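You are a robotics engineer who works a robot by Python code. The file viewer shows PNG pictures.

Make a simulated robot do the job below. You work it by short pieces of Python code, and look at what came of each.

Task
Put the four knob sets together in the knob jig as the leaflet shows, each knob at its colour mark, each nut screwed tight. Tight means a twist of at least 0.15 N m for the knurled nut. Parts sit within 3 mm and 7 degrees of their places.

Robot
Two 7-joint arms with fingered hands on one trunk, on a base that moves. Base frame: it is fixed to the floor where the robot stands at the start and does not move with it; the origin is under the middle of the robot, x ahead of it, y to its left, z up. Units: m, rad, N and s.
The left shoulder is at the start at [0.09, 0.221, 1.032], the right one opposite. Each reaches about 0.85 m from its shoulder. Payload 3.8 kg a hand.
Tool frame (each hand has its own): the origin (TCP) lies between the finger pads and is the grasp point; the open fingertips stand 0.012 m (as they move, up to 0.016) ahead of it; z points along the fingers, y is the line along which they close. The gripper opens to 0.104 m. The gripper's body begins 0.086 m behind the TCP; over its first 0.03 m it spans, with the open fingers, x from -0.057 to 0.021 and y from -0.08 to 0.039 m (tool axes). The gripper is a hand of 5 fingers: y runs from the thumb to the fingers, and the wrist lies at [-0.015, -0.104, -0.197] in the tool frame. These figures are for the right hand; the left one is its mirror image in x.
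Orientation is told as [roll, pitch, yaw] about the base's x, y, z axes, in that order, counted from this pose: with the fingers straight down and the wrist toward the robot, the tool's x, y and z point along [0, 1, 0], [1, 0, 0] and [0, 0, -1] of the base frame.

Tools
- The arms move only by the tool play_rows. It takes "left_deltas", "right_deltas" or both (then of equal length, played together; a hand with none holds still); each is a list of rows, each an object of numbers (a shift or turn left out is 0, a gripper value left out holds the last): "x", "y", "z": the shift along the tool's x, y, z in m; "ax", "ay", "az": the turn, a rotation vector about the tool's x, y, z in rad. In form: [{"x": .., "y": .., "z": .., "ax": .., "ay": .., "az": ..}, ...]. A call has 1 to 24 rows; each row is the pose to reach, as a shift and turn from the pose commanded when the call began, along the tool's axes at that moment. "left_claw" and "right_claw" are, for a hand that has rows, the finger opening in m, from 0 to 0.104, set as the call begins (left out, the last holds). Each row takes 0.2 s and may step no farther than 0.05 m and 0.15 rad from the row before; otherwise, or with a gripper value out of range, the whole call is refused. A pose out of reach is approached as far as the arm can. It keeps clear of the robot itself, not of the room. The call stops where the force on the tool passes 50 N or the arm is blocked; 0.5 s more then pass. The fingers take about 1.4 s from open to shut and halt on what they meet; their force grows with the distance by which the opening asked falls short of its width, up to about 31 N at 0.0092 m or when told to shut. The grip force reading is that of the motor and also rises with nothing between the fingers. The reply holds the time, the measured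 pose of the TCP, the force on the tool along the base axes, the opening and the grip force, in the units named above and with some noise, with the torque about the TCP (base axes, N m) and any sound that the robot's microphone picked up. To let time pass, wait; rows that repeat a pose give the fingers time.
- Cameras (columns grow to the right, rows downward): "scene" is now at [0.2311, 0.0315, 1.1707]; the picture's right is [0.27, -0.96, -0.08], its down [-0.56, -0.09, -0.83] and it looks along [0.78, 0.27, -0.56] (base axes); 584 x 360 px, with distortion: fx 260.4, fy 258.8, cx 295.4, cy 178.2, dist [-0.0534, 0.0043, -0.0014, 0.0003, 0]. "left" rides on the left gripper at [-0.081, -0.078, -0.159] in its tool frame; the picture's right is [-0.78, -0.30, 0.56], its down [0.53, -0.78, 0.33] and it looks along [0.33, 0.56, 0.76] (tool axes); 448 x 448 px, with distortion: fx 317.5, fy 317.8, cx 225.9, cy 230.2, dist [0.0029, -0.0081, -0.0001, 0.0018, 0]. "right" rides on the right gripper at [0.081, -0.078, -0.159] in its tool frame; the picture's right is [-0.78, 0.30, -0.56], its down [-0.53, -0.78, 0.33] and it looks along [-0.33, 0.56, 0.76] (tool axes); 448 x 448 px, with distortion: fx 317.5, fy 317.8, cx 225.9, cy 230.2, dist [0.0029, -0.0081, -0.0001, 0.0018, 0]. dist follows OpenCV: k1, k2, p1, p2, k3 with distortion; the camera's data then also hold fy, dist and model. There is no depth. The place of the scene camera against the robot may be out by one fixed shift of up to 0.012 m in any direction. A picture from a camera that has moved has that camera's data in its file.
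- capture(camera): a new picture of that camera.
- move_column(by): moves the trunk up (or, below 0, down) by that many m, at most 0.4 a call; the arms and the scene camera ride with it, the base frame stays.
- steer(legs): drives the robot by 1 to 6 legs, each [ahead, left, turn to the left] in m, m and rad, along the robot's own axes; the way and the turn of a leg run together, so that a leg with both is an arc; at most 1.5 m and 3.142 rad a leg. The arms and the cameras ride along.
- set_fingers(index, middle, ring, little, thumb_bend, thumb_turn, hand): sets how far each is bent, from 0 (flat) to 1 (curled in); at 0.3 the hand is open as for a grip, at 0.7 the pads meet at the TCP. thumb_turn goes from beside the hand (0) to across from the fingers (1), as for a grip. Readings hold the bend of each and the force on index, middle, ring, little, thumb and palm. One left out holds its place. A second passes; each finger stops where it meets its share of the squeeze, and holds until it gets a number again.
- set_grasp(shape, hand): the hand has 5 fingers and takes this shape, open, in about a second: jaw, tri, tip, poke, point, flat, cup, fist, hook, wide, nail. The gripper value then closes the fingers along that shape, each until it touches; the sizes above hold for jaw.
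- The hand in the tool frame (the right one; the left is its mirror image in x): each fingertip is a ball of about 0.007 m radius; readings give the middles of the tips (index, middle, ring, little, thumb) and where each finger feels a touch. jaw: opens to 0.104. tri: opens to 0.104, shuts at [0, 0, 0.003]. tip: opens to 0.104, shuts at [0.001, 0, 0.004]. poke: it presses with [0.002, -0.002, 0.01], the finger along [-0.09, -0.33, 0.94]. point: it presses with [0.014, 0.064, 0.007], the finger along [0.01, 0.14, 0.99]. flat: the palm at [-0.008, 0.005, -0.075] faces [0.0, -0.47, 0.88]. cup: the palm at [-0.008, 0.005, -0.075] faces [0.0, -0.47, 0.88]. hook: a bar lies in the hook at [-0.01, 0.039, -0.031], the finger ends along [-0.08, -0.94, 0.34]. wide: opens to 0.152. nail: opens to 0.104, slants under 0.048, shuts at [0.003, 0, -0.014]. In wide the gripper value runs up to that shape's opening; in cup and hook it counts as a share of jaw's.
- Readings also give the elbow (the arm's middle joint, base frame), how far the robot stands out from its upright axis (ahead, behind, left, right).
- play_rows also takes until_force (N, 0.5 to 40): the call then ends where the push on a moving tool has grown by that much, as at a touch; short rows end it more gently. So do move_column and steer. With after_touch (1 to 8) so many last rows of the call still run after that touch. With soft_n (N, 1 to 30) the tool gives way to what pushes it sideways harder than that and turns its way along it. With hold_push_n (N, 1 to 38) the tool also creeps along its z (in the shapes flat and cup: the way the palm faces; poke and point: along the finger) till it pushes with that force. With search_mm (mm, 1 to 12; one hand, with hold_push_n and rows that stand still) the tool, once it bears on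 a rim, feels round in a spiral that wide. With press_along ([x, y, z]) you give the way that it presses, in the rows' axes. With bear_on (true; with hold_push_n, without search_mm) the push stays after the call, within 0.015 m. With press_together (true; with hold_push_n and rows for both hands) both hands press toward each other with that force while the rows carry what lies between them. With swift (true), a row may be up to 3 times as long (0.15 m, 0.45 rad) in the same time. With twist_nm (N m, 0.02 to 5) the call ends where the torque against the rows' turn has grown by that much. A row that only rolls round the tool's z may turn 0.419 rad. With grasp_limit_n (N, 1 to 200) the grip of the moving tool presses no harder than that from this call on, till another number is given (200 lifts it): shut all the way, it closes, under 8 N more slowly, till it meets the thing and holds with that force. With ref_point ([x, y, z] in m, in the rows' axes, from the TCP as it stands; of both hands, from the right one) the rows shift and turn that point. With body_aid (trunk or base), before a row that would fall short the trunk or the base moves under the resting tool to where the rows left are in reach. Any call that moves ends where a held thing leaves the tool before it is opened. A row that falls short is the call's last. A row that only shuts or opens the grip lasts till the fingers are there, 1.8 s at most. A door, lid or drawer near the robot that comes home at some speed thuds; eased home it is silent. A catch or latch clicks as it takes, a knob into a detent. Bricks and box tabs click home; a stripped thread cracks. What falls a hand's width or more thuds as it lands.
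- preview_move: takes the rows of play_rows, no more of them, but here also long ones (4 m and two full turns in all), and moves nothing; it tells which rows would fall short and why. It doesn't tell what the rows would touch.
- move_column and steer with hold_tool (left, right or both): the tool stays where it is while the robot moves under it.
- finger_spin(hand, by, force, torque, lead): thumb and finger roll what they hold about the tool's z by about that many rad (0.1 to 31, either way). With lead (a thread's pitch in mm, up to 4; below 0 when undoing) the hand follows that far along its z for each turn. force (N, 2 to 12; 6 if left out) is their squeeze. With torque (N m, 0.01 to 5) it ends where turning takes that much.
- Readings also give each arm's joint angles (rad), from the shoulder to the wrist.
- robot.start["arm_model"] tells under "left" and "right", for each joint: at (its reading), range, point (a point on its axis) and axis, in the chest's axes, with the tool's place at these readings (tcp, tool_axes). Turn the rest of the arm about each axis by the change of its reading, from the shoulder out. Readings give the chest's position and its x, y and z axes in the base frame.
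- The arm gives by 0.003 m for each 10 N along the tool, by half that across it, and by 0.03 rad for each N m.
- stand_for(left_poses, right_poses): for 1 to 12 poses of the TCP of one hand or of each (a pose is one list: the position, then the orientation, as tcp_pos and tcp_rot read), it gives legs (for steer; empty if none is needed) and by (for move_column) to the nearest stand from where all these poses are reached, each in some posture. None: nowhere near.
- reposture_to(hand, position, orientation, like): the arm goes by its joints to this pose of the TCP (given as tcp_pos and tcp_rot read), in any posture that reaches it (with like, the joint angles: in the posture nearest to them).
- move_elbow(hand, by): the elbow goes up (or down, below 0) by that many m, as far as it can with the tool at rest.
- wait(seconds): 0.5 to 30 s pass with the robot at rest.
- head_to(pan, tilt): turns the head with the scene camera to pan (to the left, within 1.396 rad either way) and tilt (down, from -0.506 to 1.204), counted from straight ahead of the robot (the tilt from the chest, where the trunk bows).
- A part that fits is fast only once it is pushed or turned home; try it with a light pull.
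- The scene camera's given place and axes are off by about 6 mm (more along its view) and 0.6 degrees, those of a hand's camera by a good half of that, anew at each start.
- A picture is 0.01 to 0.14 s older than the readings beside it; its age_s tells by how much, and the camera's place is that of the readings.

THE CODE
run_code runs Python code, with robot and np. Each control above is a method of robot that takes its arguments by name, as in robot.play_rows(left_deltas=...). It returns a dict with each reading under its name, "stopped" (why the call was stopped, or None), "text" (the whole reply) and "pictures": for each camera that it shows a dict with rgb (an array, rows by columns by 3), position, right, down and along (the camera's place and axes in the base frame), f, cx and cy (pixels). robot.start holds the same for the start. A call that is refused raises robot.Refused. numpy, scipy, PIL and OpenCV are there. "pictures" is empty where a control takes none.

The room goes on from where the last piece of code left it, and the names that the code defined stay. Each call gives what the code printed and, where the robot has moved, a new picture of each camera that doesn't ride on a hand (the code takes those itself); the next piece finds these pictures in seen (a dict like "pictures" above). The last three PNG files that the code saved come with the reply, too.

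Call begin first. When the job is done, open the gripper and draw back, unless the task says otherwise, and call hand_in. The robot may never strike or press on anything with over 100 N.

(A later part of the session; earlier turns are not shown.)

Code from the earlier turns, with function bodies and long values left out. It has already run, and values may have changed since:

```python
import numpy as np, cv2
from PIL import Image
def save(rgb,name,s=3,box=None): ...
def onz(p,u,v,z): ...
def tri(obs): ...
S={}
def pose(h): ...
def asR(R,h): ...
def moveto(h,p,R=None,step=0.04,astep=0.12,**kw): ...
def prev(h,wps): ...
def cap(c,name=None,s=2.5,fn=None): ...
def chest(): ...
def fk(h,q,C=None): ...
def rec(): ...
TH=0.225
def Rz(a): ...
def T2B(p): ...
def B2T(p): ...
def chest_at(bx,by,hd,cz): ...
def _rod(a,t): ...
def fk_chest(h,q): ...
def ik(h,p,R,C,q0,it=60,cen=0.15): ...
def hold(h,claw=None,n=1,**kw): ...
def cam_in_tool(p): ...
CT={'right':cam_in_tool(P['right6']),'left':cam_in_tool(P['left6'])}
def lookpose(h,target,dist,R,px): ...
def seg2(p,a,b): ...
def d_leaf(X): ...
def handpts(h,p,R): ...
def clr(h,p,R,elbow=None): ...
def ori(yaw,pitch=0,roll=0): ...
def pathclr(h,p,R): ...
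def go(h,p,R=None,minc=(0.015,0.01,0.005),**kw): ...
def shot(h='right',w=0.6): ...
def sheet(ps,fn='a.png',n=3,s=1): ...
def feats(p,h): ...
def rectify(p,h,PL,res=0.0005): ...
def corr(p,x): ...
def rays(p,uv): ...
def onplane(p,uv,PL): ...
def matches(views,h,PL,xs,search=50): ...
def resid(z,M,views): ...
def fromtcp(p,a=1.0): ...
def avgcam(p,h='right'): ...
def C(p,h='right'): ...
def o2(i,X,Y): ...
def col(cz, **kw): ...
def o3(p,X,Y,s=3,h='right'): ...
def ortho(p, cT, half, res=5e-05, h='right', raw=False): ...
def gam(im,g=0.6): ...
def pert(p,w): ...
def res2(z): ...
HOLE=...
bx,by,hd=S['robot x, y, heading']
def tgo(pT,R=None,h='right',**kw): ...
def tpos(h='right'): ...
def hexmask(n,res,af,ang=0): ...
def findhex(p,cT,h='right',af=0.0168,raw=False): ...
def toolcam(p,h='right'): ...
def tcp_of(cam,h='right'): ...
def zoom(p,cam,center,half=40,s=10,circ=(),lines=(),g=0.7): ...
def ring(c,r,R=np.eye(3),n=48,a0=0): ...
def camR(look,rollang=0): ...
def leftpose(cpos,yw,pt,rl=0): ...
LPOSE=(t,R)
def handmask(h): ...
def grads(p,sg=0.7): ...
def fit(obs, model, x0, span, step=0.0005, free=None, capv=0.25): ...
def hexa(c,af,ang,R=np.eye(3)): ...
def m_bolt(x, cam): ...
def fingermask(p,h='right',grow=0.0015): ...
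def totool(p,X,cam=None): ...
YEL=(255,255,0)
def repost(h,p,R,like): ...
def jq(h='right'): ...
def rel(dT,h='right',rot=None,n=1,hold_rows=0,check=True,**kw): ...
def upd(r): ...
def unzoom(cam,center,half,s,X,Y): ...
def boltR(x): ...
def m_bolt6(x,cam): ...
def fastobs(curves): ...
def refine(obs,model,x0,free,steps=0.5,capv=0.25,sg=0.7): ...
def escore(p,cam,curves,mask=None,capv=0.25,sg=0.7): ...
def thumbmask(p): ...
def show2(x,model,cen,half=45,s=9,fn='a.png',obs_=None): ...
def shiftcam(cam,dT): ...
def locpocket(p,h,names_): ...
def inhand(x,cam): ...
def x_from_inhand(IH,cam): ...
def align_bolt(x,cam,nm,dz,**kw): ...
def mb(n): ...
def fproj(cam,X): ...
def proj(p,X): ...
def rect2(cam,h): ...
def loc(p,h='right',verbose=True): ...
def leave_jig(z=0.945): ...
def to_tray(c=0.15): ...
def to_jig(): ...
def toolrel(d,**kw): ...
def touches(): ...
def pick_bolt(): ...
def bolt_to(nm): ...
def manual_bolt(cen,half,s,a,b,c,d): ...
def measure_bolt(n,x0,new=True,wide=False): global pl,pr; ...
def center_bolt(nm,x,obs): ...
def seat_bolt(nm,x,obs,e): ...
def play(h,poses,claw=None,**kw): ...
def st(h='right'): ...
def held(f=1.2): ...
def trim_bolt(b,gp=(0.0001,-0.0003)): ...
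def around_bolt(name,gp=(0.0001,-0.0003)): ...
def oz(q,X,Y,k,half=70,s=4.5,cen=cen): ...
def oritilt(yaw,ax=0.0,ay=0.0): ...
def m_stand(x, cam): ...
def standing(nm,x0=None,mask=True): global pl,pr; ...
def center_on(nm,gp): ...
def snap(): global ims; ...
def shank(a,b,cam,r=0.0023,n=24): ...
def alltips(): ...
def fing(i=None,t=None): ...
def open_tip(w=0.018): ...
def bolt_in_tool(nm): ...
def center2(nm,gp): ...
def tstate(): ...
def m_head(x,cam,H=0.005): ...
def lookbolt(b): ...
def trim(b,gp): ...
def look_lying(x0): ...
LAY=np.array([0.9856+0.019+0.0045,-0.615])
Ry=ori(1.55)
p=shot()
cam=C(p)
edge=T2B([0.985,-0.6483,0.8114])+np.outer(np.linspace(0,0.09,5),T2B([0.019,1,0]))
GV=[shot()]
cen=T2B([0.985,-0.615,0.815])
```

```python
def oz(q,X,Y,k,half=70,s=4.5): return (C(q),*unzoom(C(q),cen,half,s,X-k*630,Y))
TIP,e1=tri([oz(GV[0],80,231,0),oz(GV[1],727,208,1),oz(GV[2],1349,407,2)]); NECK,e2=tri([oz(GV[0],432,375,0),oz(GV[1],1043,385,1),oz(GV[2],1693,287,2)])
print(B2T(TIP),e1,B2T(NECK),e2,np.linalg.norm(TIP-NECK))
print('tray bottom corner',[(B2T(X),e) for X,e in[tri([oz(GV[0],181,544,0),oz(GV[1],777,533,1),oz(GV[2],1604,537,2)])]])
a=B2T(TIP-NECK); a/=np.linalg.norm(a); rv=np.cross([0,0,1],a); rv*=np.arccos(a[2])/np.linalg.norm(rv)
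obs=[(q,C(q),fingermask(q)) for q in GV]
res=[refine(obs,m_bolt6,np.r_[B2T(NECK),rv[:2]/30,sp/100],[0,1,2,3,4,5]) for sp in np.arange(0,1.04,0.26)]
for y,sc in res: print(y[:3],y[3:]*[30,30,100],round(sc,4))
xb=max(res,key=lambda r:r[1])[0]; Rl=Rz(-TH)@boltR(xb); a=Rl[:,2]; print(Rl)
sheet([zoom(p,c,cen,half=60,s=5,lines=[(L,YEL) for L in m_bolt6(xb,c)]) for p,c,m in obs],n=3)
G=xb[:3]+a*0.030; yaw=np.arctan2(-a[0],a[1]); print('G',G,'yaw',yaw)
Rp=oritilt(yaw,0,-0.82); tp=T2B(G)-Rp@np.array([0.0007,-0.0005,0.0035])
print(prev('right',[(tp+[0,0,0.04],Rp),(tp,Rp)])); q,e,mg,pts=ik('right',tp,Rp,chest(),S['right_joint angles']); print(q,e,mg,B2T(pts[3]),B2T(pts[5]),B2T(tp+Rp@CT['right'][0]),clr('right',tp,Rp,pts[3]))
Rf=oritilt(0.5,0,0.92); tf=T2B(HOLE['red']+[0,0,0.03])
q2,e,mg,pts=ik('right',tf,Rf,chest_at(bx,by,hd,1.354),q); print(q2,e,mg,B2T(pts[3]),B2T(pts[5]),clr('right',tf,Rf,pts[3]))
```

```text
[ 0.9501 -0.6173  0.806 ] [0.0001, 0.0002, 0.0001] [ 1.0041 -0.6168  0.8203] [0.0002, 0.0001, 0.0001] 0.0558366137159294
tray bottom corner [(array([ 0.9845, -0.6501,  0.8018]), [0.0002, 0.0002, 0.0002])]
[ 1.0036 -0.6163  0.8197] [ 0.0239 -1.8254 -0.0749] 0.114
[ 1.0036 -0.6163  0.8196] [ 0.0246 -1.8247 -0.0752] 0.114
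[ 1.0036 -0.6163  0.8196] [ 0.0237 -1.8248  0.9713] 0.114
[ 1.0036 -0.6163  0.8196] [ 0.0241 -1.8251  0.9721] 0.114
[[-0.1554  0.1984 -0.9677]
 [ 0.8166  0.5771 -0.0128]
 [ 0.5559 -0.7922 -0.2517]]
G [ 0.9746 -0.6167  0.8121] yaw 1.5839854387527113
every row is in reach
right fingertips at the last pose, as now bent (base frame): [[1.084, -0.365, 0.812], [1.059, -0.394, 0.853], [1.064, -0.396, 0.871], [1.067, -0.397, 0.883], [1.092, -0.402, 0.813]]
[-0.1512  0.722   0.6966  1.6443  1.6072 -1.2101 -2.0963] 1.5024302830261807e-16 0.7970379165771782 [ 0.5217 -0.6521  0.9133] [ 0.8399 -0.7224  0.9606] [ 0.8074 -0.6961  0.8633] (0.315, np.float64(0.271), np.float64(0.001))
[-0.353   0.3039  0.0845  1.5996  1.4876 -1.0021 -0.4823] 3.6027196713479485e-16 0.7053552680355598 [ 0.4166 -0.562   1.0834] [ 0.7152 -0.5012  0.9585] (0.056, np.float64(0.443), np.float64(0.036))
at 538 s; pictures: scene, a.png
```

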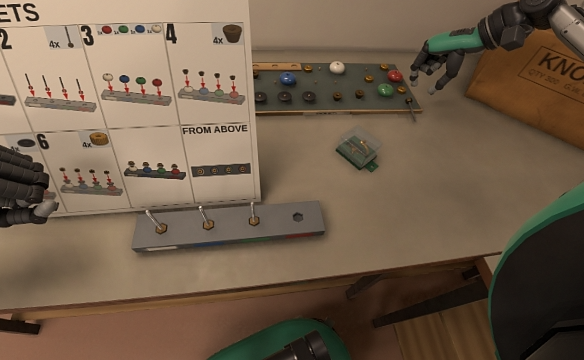

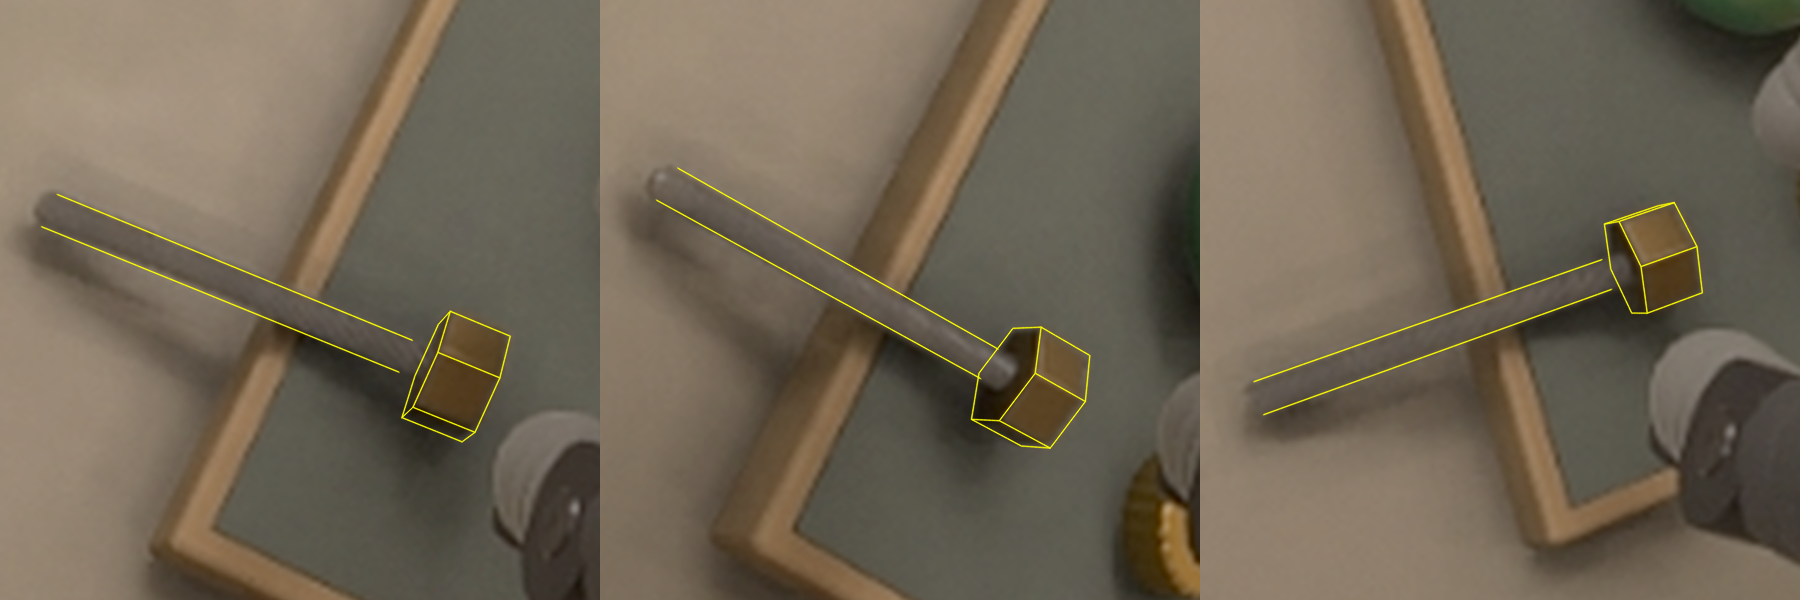

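```python
ZT=0.802
def perpfit(p,cam,model,x0,mask,span=0.002):
    X=T2B(x0[:3]); d=X-cam['position']; d/=np.linalg.norm(d); e1=np.cross(d,[0,0,1]); e1/=np.linalg.norm(e1); e2=np.cross(d,e1)
    def mk(y): x=np.array(x0,float); x[:3]+=B2T(e1*y[0]+e2*y[1]); return x
    y,sc=fit([(p,cam,mask)],lambda y,c:model(mk(y),c),[0,0],span,step=0.0005); return mk(y),sc
gp3=np.array([0.0008,-0.0005,0.0036]); nn=None
def look_rod():
    p=shot(); cam=C(p); x,sc=perpfit(p,cam,m_bolt6,xb,fingermask(p,grow=0.0005)); t,R=tcp_of(cam)
    g=R.T@(T2B(x[:3]+a*0.030)-t); at=R.T@T2B(a); n_=np.cross(at,[0,1,0]); n_/=np.linalg.norm(n_); e=g-gp3
    print('shift',np.round((x[:3]-xb[:3])*1000,1),round(sc,3),'err along %.1f  y %.1f  down %.1f'%(e@at*1000,e[1]*1000,e@n_*1000),np.round(n_,2)); return p,cam,x,e,n_
open_tip(0.018)
go('right',tp+[0,0,0.05],Rp); jq(); go('right',tp+[0,0,0.012],Rp,step=0.01,minc=(0.015,0.01,0.0)); jq()
p,cam,x,e,n_=look_rod()
toolrel(e,n=6,until_force=1.5); st(); print(tstate())
p,cam,x,e,n_=look_rod()
Image.fromarray(zoom(p,cam,T2B(G),half=55,s=8,lines=[(L,YEL) for L in m_bolt6(x,cam)])).save('a.png')
```

```text
q [-0.234, 0.831, 0.757, 1.709, 1.691, -1.194, -1.993] elbow [ 0.5225 -0.6753  0.9414]
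  q [-0.213, 0.789, 0.693, 1.655, 1.682, -1.162, -2.084] elbow [ 0.5185 -0.6635  0.9318]
shift [-1.   1.2 -1.8] 0.062 err along 3.5  y 0.8  down 12.5 [ 0.53 -0.    0.85]
  > stopped in row 6 (right hand): the force on the tool changed by as much as was asked; the commanded pose now lies on the row's line, as far along as the tool got
right T [ 0.971  -0.6149  0.818 ] rpy [-0.818 -0.005  1.589] F [-0.2  0.4 -0.2] M [-0.03, -0.02, 0.0] w 0.0183 ff [0.0, 0.1, 0.0, 0.0, 0.0, 0.0]
F 0.0,0.0 - tips [-0.0001, 0.0163, 0.0038] [0.0009, -0.0177, 0.0033]
shift [-1.9  3.8 -1.5] 0.037 err along 2.5  y 3.0  down 3.8 [ 0.53 -0.    0.85]
at 545 s; pictures: scene, a.png
```

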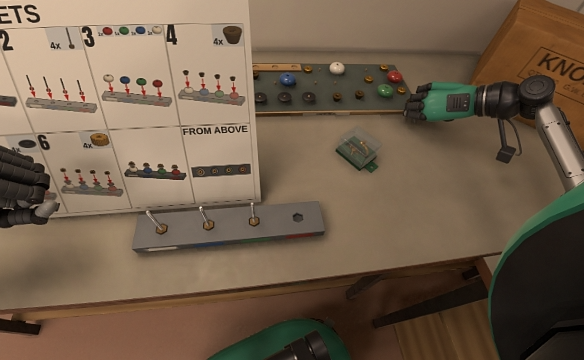

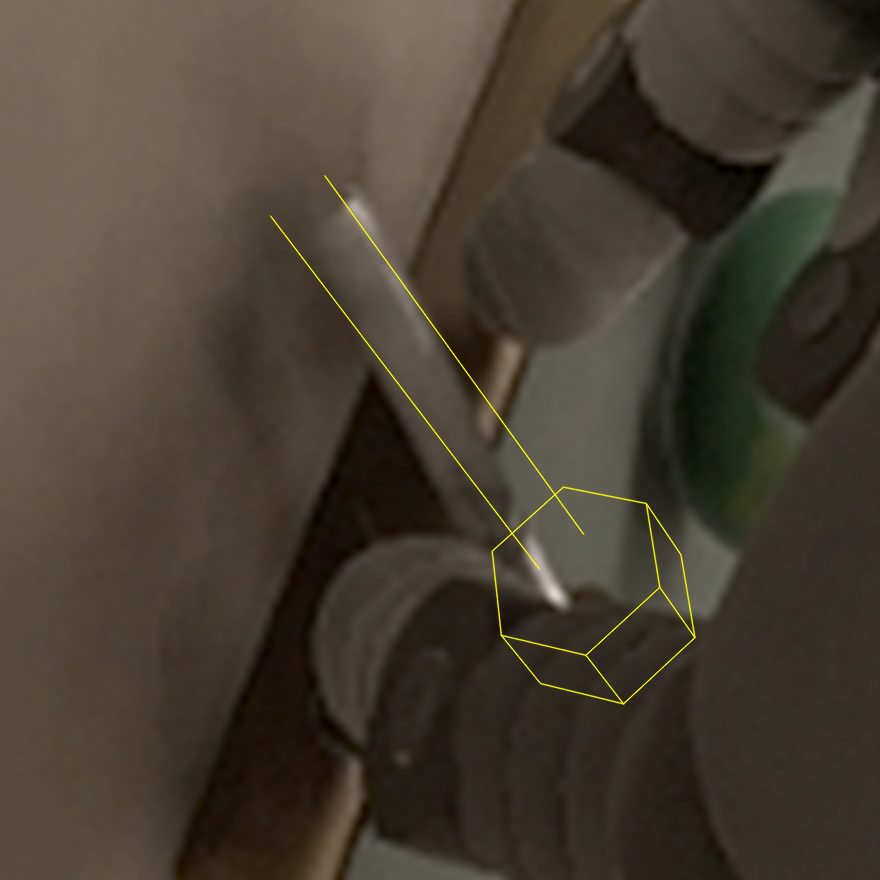

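```python
rel([0,0,0.035],n=4); GV=[shot()]
tgo([0.985,-0.615,0.865],oritilt(1.55,0,-0.4)); GV.append(shot())
tgo([0.995,-0.62,0.865],oritilt(1.2,0,0.0)); GV.append(shot())
obs=[(q,C(q),fingermask(q)) for q in GV]
rng=np.random.default_rng(0); c=[]
for k in range(1200):
    y=xb+rng.normal(size=6)*[.001,.003,.0006,.003,.0005,.003]; c.append((sum(escore(p,cc,m_bolt6(y,cc),m,0.15,1.0) for p,cc,m in obs),y))
c.sort(key=lambda a:-a[0]); res=[refine(obs,m_bolt6,y,[0,1,2,3,4,5]) for _,y in c[:6]]
for y,sc in res: print(y[:3],y[3:]*[30,30,100],round(sc,4))
xb=max(res,key=lambda r:r[1])[0]; Rl=Rz(-TH)@boltR(xb); a=Rl[:,2]; print(Rl)
sheet([zoom(p,c,cen,half=60,s=5,lines=[(L,YEL) for L in m_bolt6(xb,c)]) for p,c,m in obs],n=3)
```

```text
[ 1.0043 -0.6199  0.8184] [-0.2175 -1.7822  0.4054] 0.1237
[ 1.0042 -0.62    0.8185] [-0.237  -1.7948  1.4355] 0.1246
[ 1.0042 -0.6199  0.8185] [-0.2354 -1.7946  0.3972] 0.1246
[ 1.0042 -0.6199  0.8184] [-0.2134 -1.7788  1.499 ] 0.1226
[ 1.0031 -0.6202  0.8188] [-0.2477 -1.7993  0.3894] 0.1237
[ 1.0035 -0.6202  0.8188] [-0.254  -1.8054  1.4399] 0.1245
[[ 0.1299  0.2358 -0.9631]
 [ 0.9915 -0.0271  0.1272]
 [ 0.0039 -0.9714 -0.2373]]
at 551 s; pictures: scene, a.png
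```

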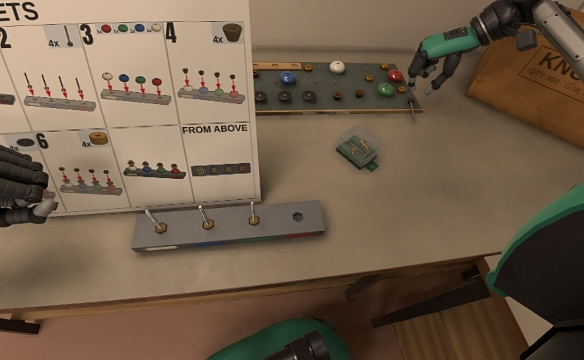

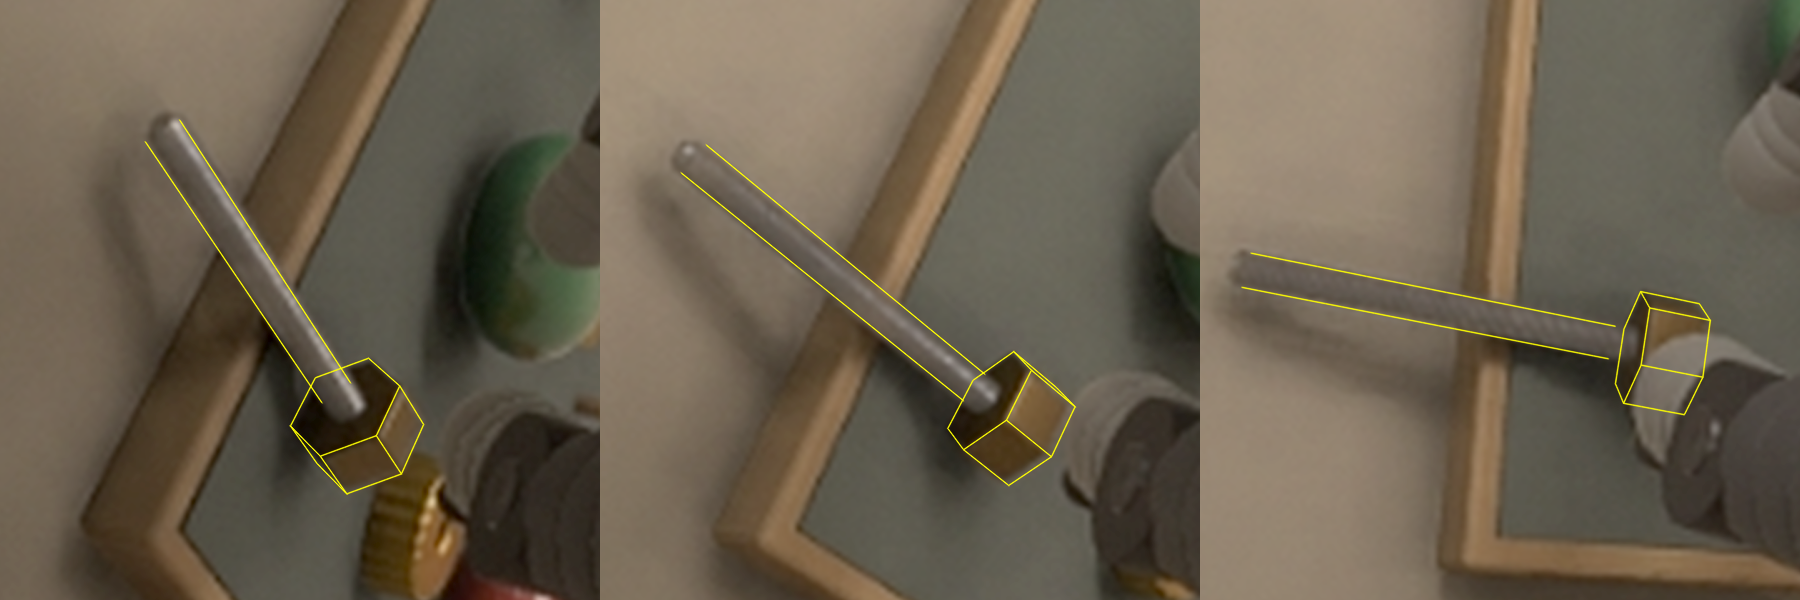

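```python
xb[2]+=0.0002
G=xb[:3]+a*0.030; yaw=np.arctan2(-a[0],a[1]); print('G',G,'yaw',yaw)
Rp=oritilt(yaw,0,-0.82); tp=T2B(G)-Rp@gp3
go('right',tp+[0,0,0.04],Rp); p,cam,x,e,n_=look_rod()
go('right',tp+[0,0,0.015],Rp,step=0.01,minc=(0.015,0.01,0.0)); p,cam,x,e,n_=look_rod()
Image.fromarray(zoom(p,cam,T2B(G),half=55,s=7,lines=[(L,YEL) for L in m_bolt6(x,cam)])).save('b.png')
rel(B2T(tp)-tpos()+[0,0,0.0005],n=6,until_force=2.5); st(); print(tstate())
p=shot(); cam=C(p); t,R=tcp_of(cam); print(np.round((R.T@(T2B(G)-t)-gp3)*1000,1))
Image.fromarray(zoom(p,cam,T2B(G),half=45,s=10,lines=[(L,YEL) for L in m_bolt6(xb,cam)],circ=[(t+R@gp3,0.0005,(255,0,0))],g=0.5)).save('a.png')
```

```text
G [ 0.9753 -0.6162  0.8116] yaw 1.439520781150266
shift [-0.3  0.9 -0.3] 0.176 err along 9.6  y 0.0  down 38.1 [ 0.55 -0.    0.84]
shift [ 0.1 -0.1  0.2] 0.077 err along 3.7  y 0.9  down 13.6 [ 0.55 -0.    0.83]
  > stopped in row 6 (right hand): the force on the tool changed by as much as was asked; the commanded pose now lies on the row's line, as far along as the tool got
right T [ 0.9727 -0.6141  0.8181] rpy [-0.823  0.003  1.442] F [0.1 0.2 0. ] M [0.03, -0.01, 0.0] w 0.0184 ff [0.1, 0.0, 0.0, 0.1, 0.1, 0.1]
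F 0.1,0.1 - tips [-0.0001, 0.0163, 0.0038] [0.0009, -0.0177, 0.0033]
[2.5 0.3 4. ]
at 558 s; pictures: scene, b.png, a.png
```

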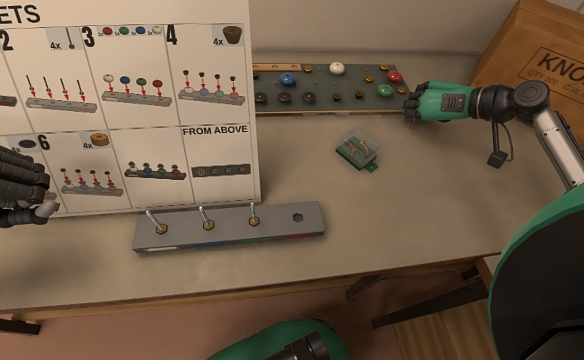

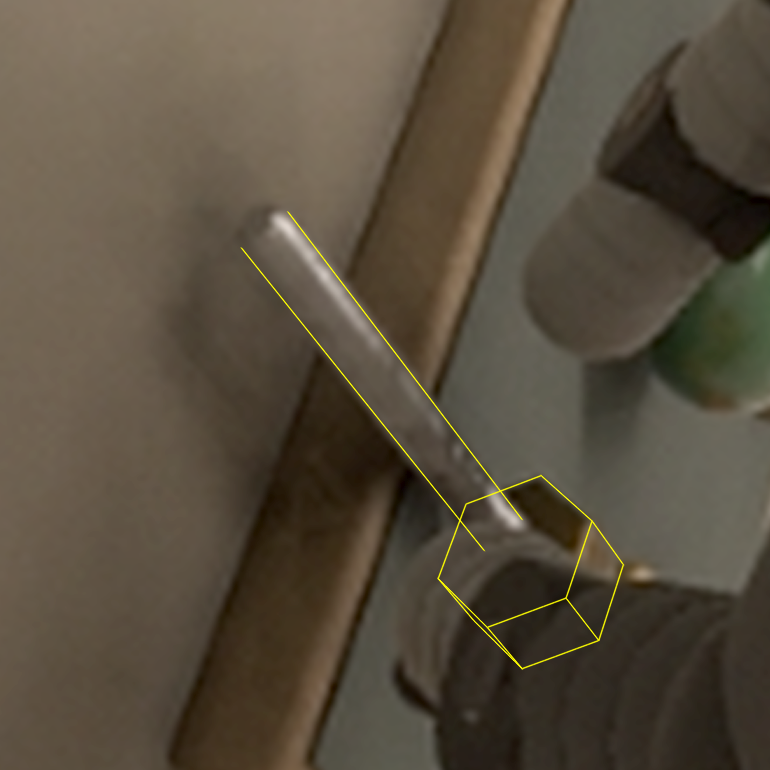

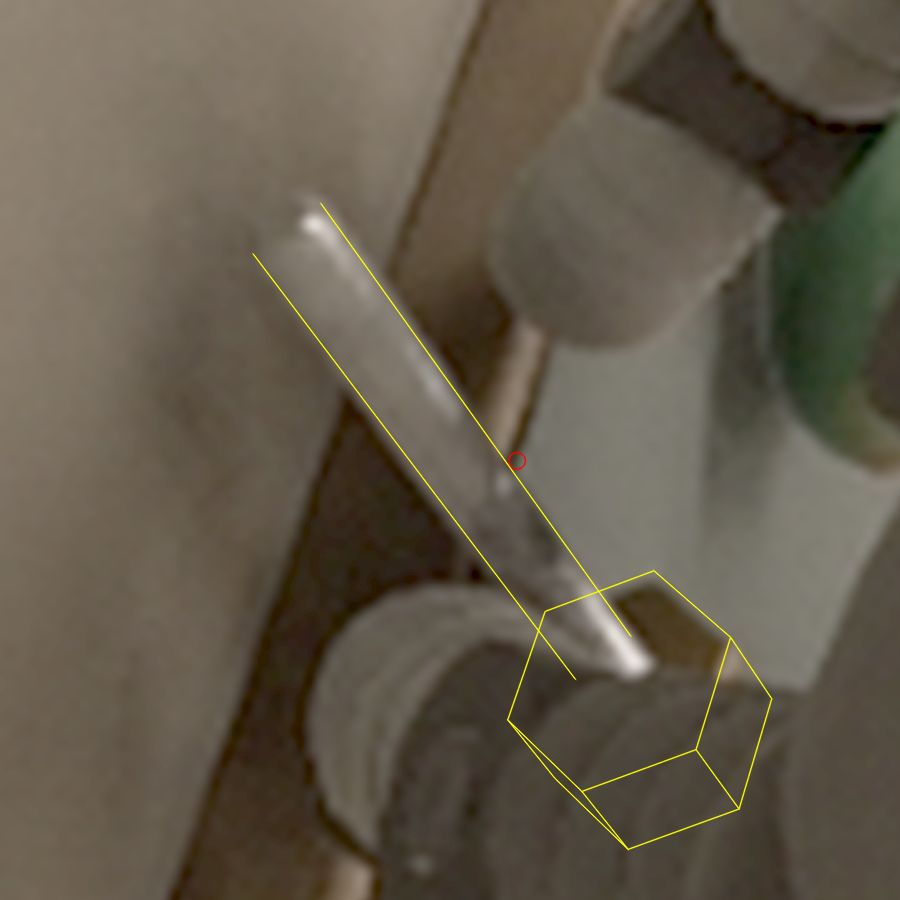

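```python
G=xb[:3]+a*0.032
def rod_err(p=None):
    p=p or shot(); cam=C(p); t,R=tcp_of(cam); e=R.T@(T2B(G)-t)-gp3; at=R.T@T2B(a); n_=np.cross(at,[0,1,0]); n_/=np.linalg.norm(n_)
    print('along %.1f y %.1f down %.1f'%(e@at*1000,e[1]*1000,e@n_*1000),'mean F',S['right_mean force'],tstate()); return p,cam,e,n_,B2T(R@e)
p,cam,e,n_,d=rod_err()
rel([d[0],d[1],0])
for k in range(5):
    p,cam,e,n_,d=rod_err()
    if e@n_<0.0007 or S['right_mean force'][2]>1.2: break
    rel([d[0]*0.5,d[1]*0.5,max(d[2],-0.0015)])
t,R=tcp_of(cam)
Image.fromarray(zoom(p,cam,T2B(G),half=45,s=10,lines=[(L,YEL) for L in m_bolt6(xb,cam)],circ=[(t+R@gp3,0.0005,(255,0,0))],g=0.5)).save('a.png')
```

```text
along 1.9 y 0.3 down 4.7 mean F [-0.09, -0.22, 0.22] F 0.2,0.1 - tips [-0.0001, 0.0163, 0.0038] [0.0009, -0.0177, 0.0033]
along 1.1 y 0.7 down 5.1 mean F [-0.57, 0.32, 0.31] F 0.1,0.0 - tips [-0.0001, 0.0163, 0.0038] [0.0009, -0.0177, 0.0033]
along 0.5 y -0.1 down 2.7 mean F [-2.59, 0.01, 2.01] F 3.0,0.0 [[-0.0031, 0.0173, 0.0107], -, -, -, -] tips [0.0001, 0.0164, 0.0039] [0.0009, -0.0177, 0.0033]
at 562 s; pictures: scene, a.png
```

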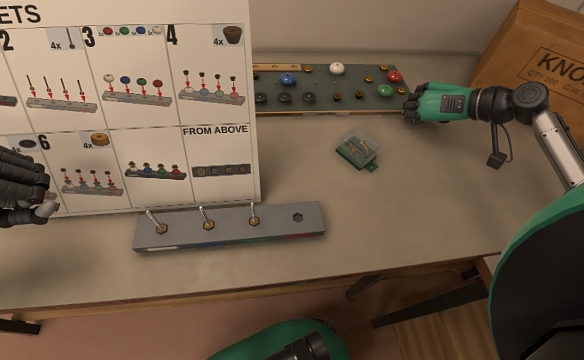

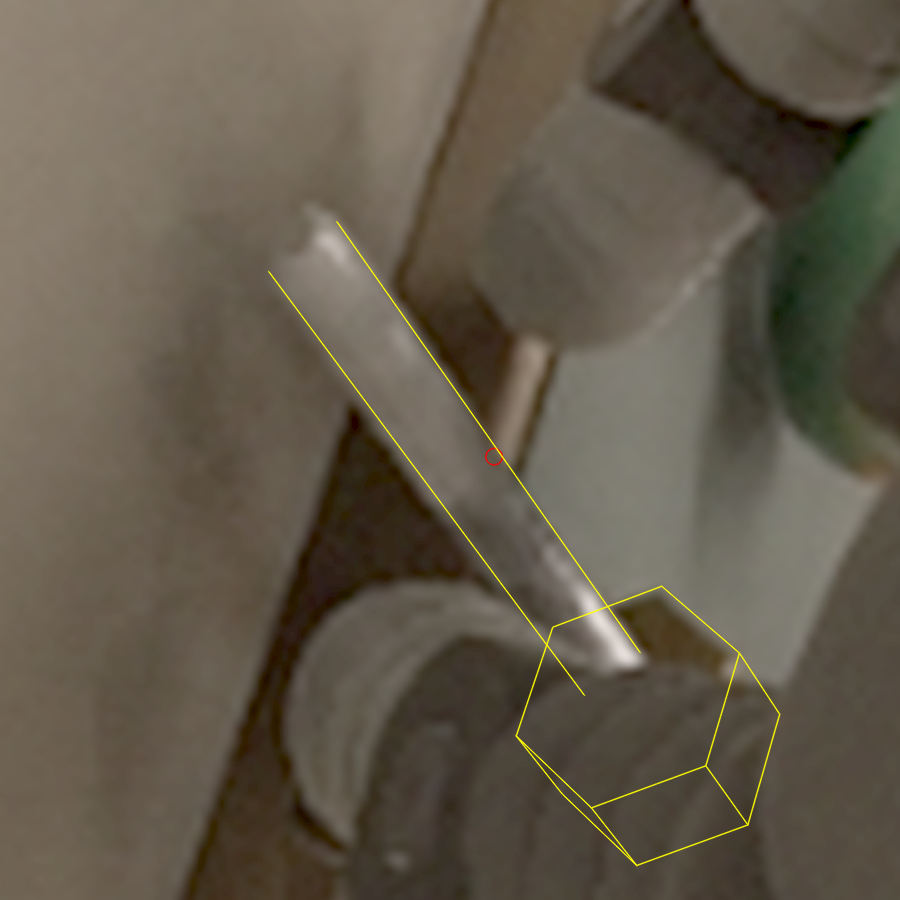

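```python
G=xb[:3]+a*0.0355
rel([-0.0035,0.0004,0.0])
for k in range(6):
    p,cam,e,n_,d=rod_err()
    if (abs(e@n_)<0.0005 and abs(e[1])<0.001) or S['right_mean force'][2]>1.0: break
    rel([d[0]*0.4,d[1]*0.6,max(d[2],-0.0012)])
t,R=tcp_of(cam)
Image.fromarray(zoom(p,cam,T2B(G),half=45,s=10,lines=[(L,YEL) for L in m_bolt6(xb,cam)],circ=[(t+R@gp3,0.0005,(255,0,0))],g=0.5)).save('a.png')
```

```text
along 1.7 y -0.8 down 3.8 mean F [0.01, -0.1, 0.38] F 0.0,0.1 - tips [0.0001, 0.0164, 0.0039] [0.0009, -0.0177, 0.0033]
along -0.1 y -0.1 down 2.2 mean F [0.04, 0.15, 0.04] F 0.0,0.0 - tips [0.0001, 0.0164, 0.0039] [0.0009, -0.0177, 0.0033]
along 0.2 y -0.1 down 0.4 mean F [0.23, 0.12, 0.09] F 0.0,0.1 - tips [0.0001, 0.0164, 0.0039] [0.0009, -0.0177, 0.0033]
at 565 s; pictures: scene, a.png
```

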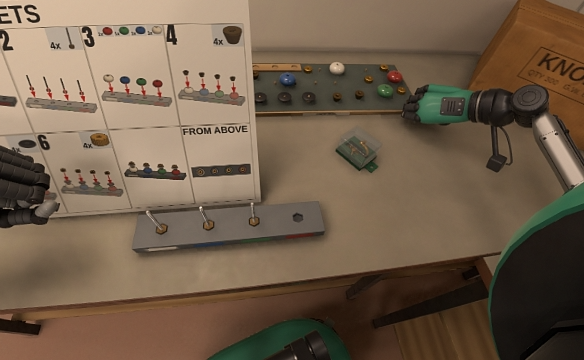

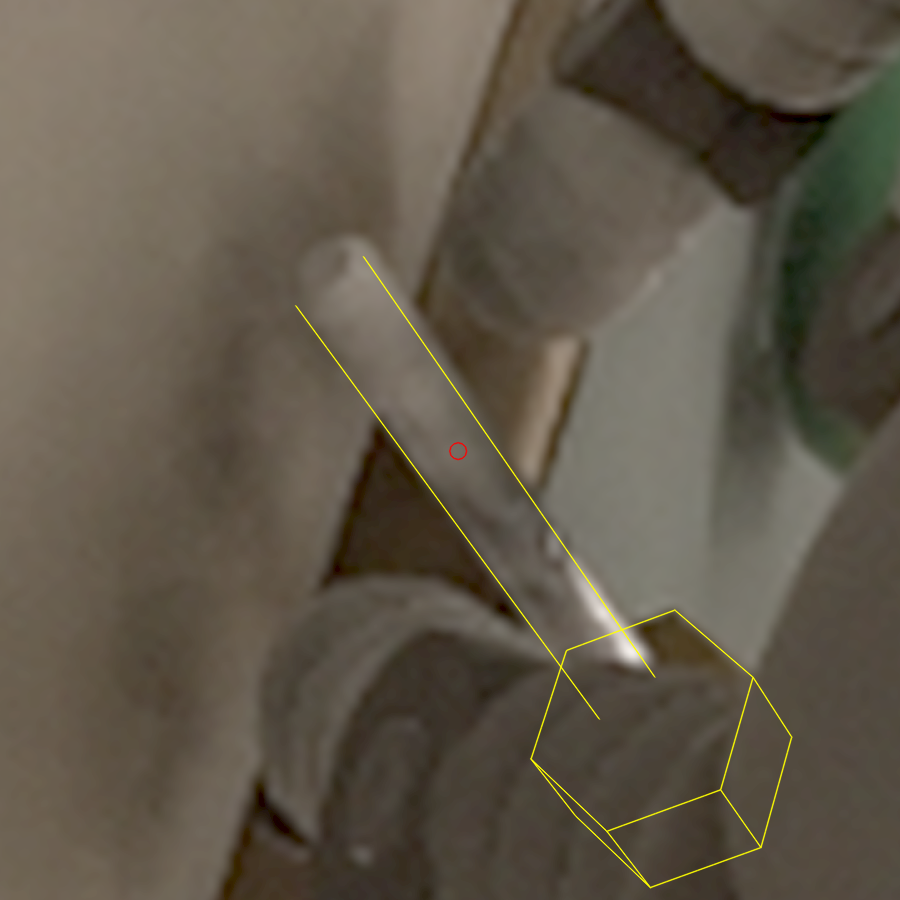

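```python
hold('right',0.0,n=1,grasp_limit_n=6); hold('right',n=2); print(tstate()); 
p0_=shot(); held()
rel([0,0,0.015],n=6); print(tstate()); p1_=shot(); print(tstate())
sheet([zoom(q,toolcam(q),[0,0,0.003],half=60,s=6,g=0.5) for q in(p0_,p1_)],n=2)
```

```text
F 7.7,7.9 [[0.001, 0.0014, 0.0034], -, -, -, [-0.0002, -0.0036, 0.0038]] tips [0.0007, 0.005, 0.0042] [-0.0001, -0.009, 0.0039]
F 8.2,8.1 [[0.0014, 0.0007, 0.0039], -, -, -, [0.0012, -0.0041, 0.0037]] tips [0.001, 0.0043, 0.0051] [-0.0001, -0.009, 0.0039]
F 8.1,8.1 [[0.001, 0.001, 0.004], -, -, -, [0.0014, -0.005, 0.0039]] tips [0.001, 0.0043, 0.0051] [-0.0001, -0.009, 0.0039]
at 570 s; pictures: scene, a.png
```

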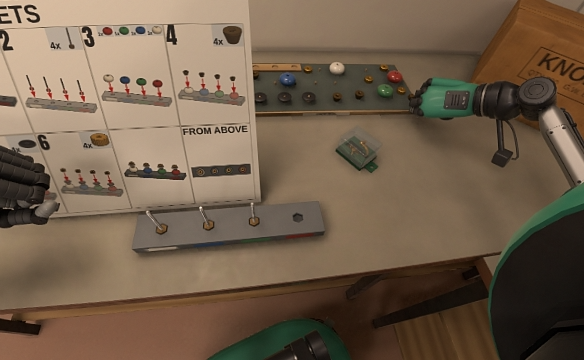

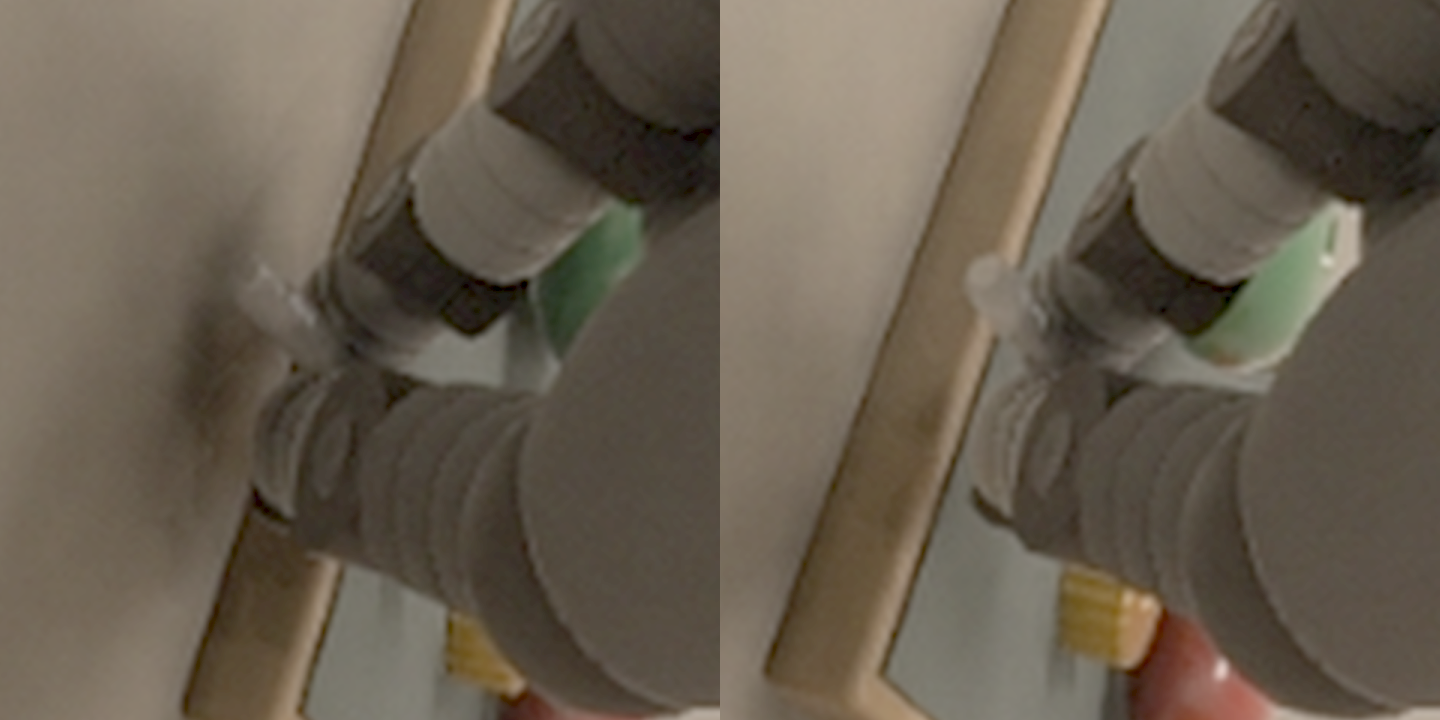

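```python
rel([0,0,0.05],n=5); held()
tgo([0.96,-0.58,0.91],oritilt(1.3,0,0.0),step=0.02,astep=0.08); held(); jq()
tgo([0.96,-0.50,0.93],oritilt(1.05,0,0.6),step=0.02,astep=0.08); held(); jq(); print(tstate())
col(0.42,hold_tool='both'); held(); jq()
tgo([0.76,-0.38,0.93],oritilt(1.047,0,0.988),step=0.025,astep=0.08); held(); jq(); print(tstate())
def leftview(dv):
    go('left',LPOSE[0]+T2B([0,dv,0.005 if dv else 0]),LPOSE[1])
leftview(-0.17); jq('left')
tgo([0.727,-0.325,0.90],oritilt(1.047,0,0.988),step=0.02); held(); print(clr('right',*pose('right'),S['right_elbow']))
H1=(shot(),cap('left',s=0))
save(gam(H1[1]['rgb'],0.7),'a.png',2); save(gam(H1[0]['rgb'],0.7),'b.png',2)
```

```text
q [-0.183, 1.574, 0.325, 1.433, 2.19, -1.283, -1.239] elbow [ 0.6203 -0.7084  1.118 ]
  q [-0.745, 1.976, 0.522, 1.145, 2.857, -1.403, -0.955] elbow [ 0.694  -0.6532  1.1658]
F 7.0,7.0 [[0.0014, 0.0013, 0.004], -, -, -, [-0.0003, -0.0015, 0.0042]] tips [0.0014, 0.007, 0.0045] [0.0005, -0.0083, 0.0028]
  > right hand out of reach, approached as far as the arm can: row 1
  q [-1.131, 2.019, 0.756, 1.011, 2.859, -1.382, -1.031] elbow [ 0.6998 -0.6447  1.189 ]
  q [-0.908, 1.552, 0.634, 1.908, 2.648, -1.119, -0.588] elbow [ 0.5972 -0.7196  1.1532]
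F 7.0,6.9 [[0.0015, 0.0027, 0.0045], -, -, -, [0.0011, -0.0019, 0.0036]] tips [0.0005, 0.0067, 0.0053] [0.0004, -0.0077, 0.0028]
  q [0.665, 0.855, -0.963, 1.99, 2.196, -0.7, -1.339] elbow [0.4134 0.2091 0.991 ]
(0.068, np.float64(0.372), np.float64(0.082))
at 584 s; pictures: scene, a.png, b.png
```

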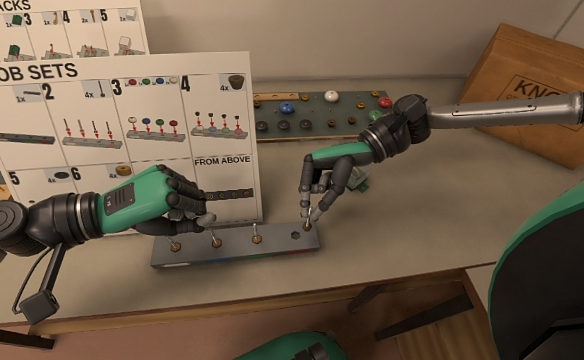

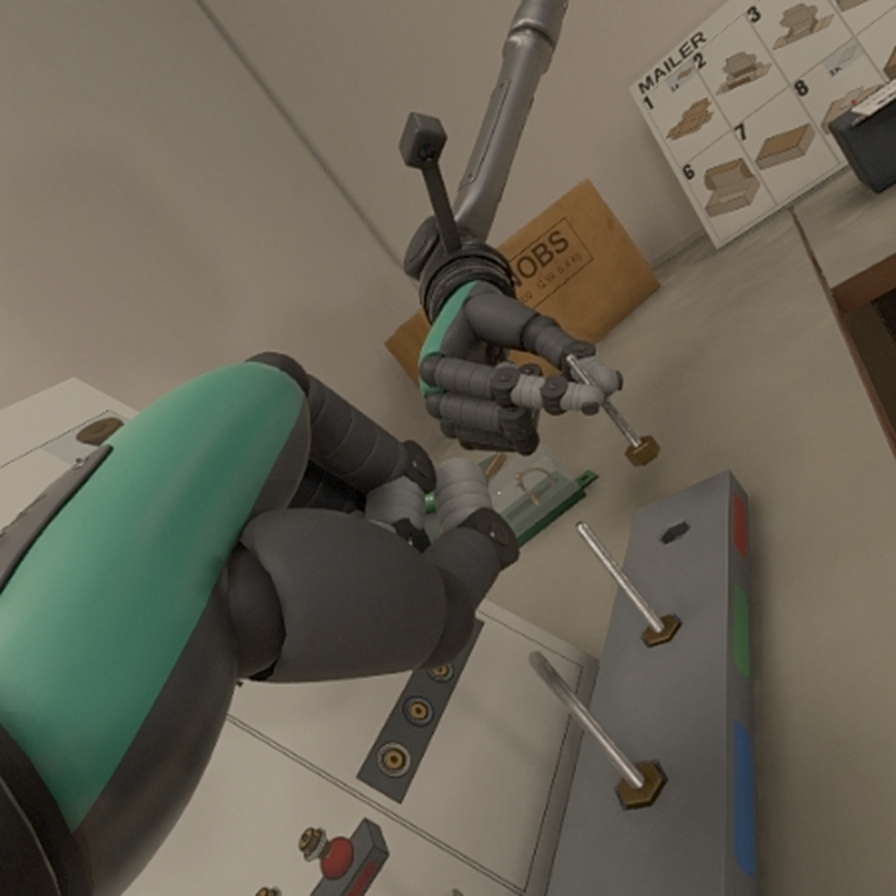

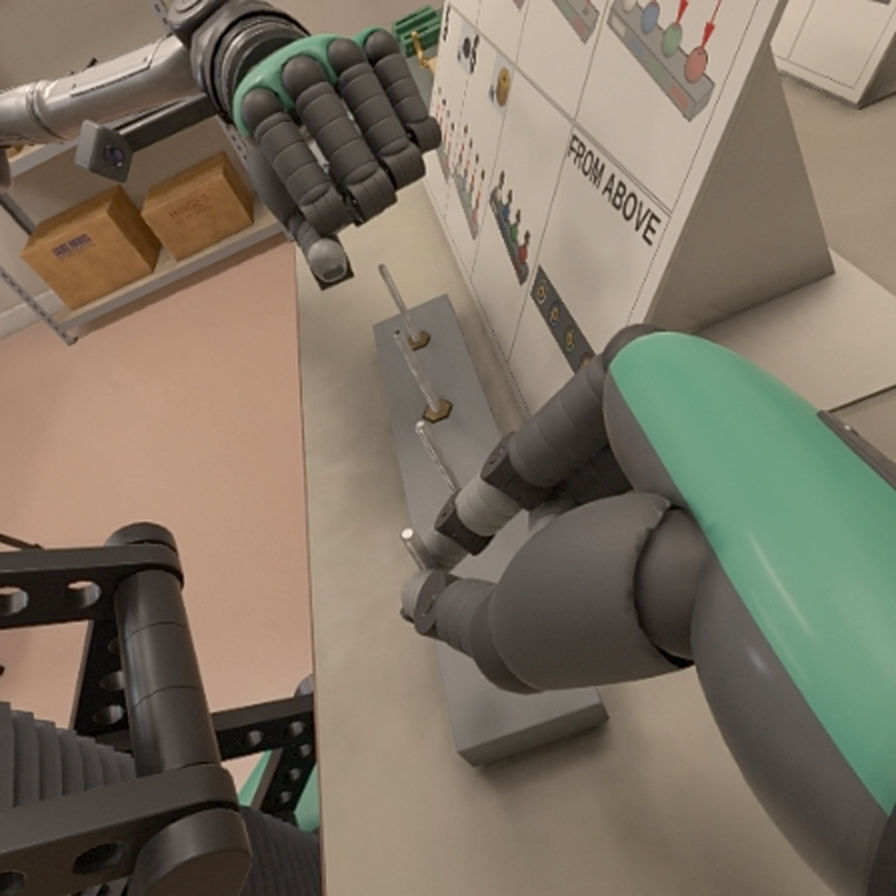

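```python
jq(); print(S['trunk travel left (down, up)'],S['chest position'],tstate())
for yw in(1.047,0.5,0.0):
    for zz in(0.90,0.853):
        print(yw,zz,prev('right',[(T2B([0.727,-0.305,zz]),oritilt(yw,0,0.988))]).split('\n')[0][:170])
def handmask(h):
    m=np.full((448,448),255,np.uint8)
    if h=='scene': return np.full((360,584),255,np.uint8)
    poly=np.array([(195,275),(215,235),(290,160),(330,150),(448,215),(448,448),(390,448),(335,360),(255,365),(190,320)])
    if h=='left': poly=np.array([(0,230),(125,170),(160,178),(250,225),(268,280),(235,342),(125,348),(50,448),(0,448)])
    cv2.fillPoly(m,[poly.astype(np.int32)],0); return m
cr=loc(H1[0]); cl=loc(H1[1],'left')
t,R=tcp_of(cr); cen=t+[0,0,-0.015]
sheet([zoom(H1[0],cr,cen,half=40,s=10),zoom(H1[1],cl,cen,half=40,s=10)],n=2)
```

```text
q [-1.042, 1.702, 0.593, 2.009, 2.761, -0.859, -0.707] elbow [ 0.6318 -0.7033  1.1689]
[-0.246, 0.211] [0.4293, -0.1558, 1.1736] F 7.0,7.0 [[0.001, 0.0016, 0.0041], -, -, -, [0.0011, -0.0014, 0.0038]] tips [0.0005, 0.0067, 0.0053] [0.0004, -0.0077, 0.0028]
1.047 0.9 every row is in reach
1.047 0.853 right hand would fall short: row 1 (row 1: joint 1, 5 at its end (1 is at the shoulder); short by 0.024 m and 0.0 rad; another posture of the arm reaches the last pose; w
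0.5 0.9 every row is in reach
0.5 0.853 every row is in reach
0.0 0.9 right hand would fall short: row 1 (row 1: joint 4 at its end (1 is at the shoulder); short by 0.004 m and 0.192 rad; the last pose is in reach with the trunk moved by 0.
0.0 0.853 every row is in reach
loc right 92 pts [-0.6 -0.   0.1] [-1.1 -0.3  0.5] res 0.06
loc left 9 pts [ 0.1 -0.5  0.6] [-0.1 -0.2 -0.1] res 0.05
at 584 s; pictures: scene, a.png
```

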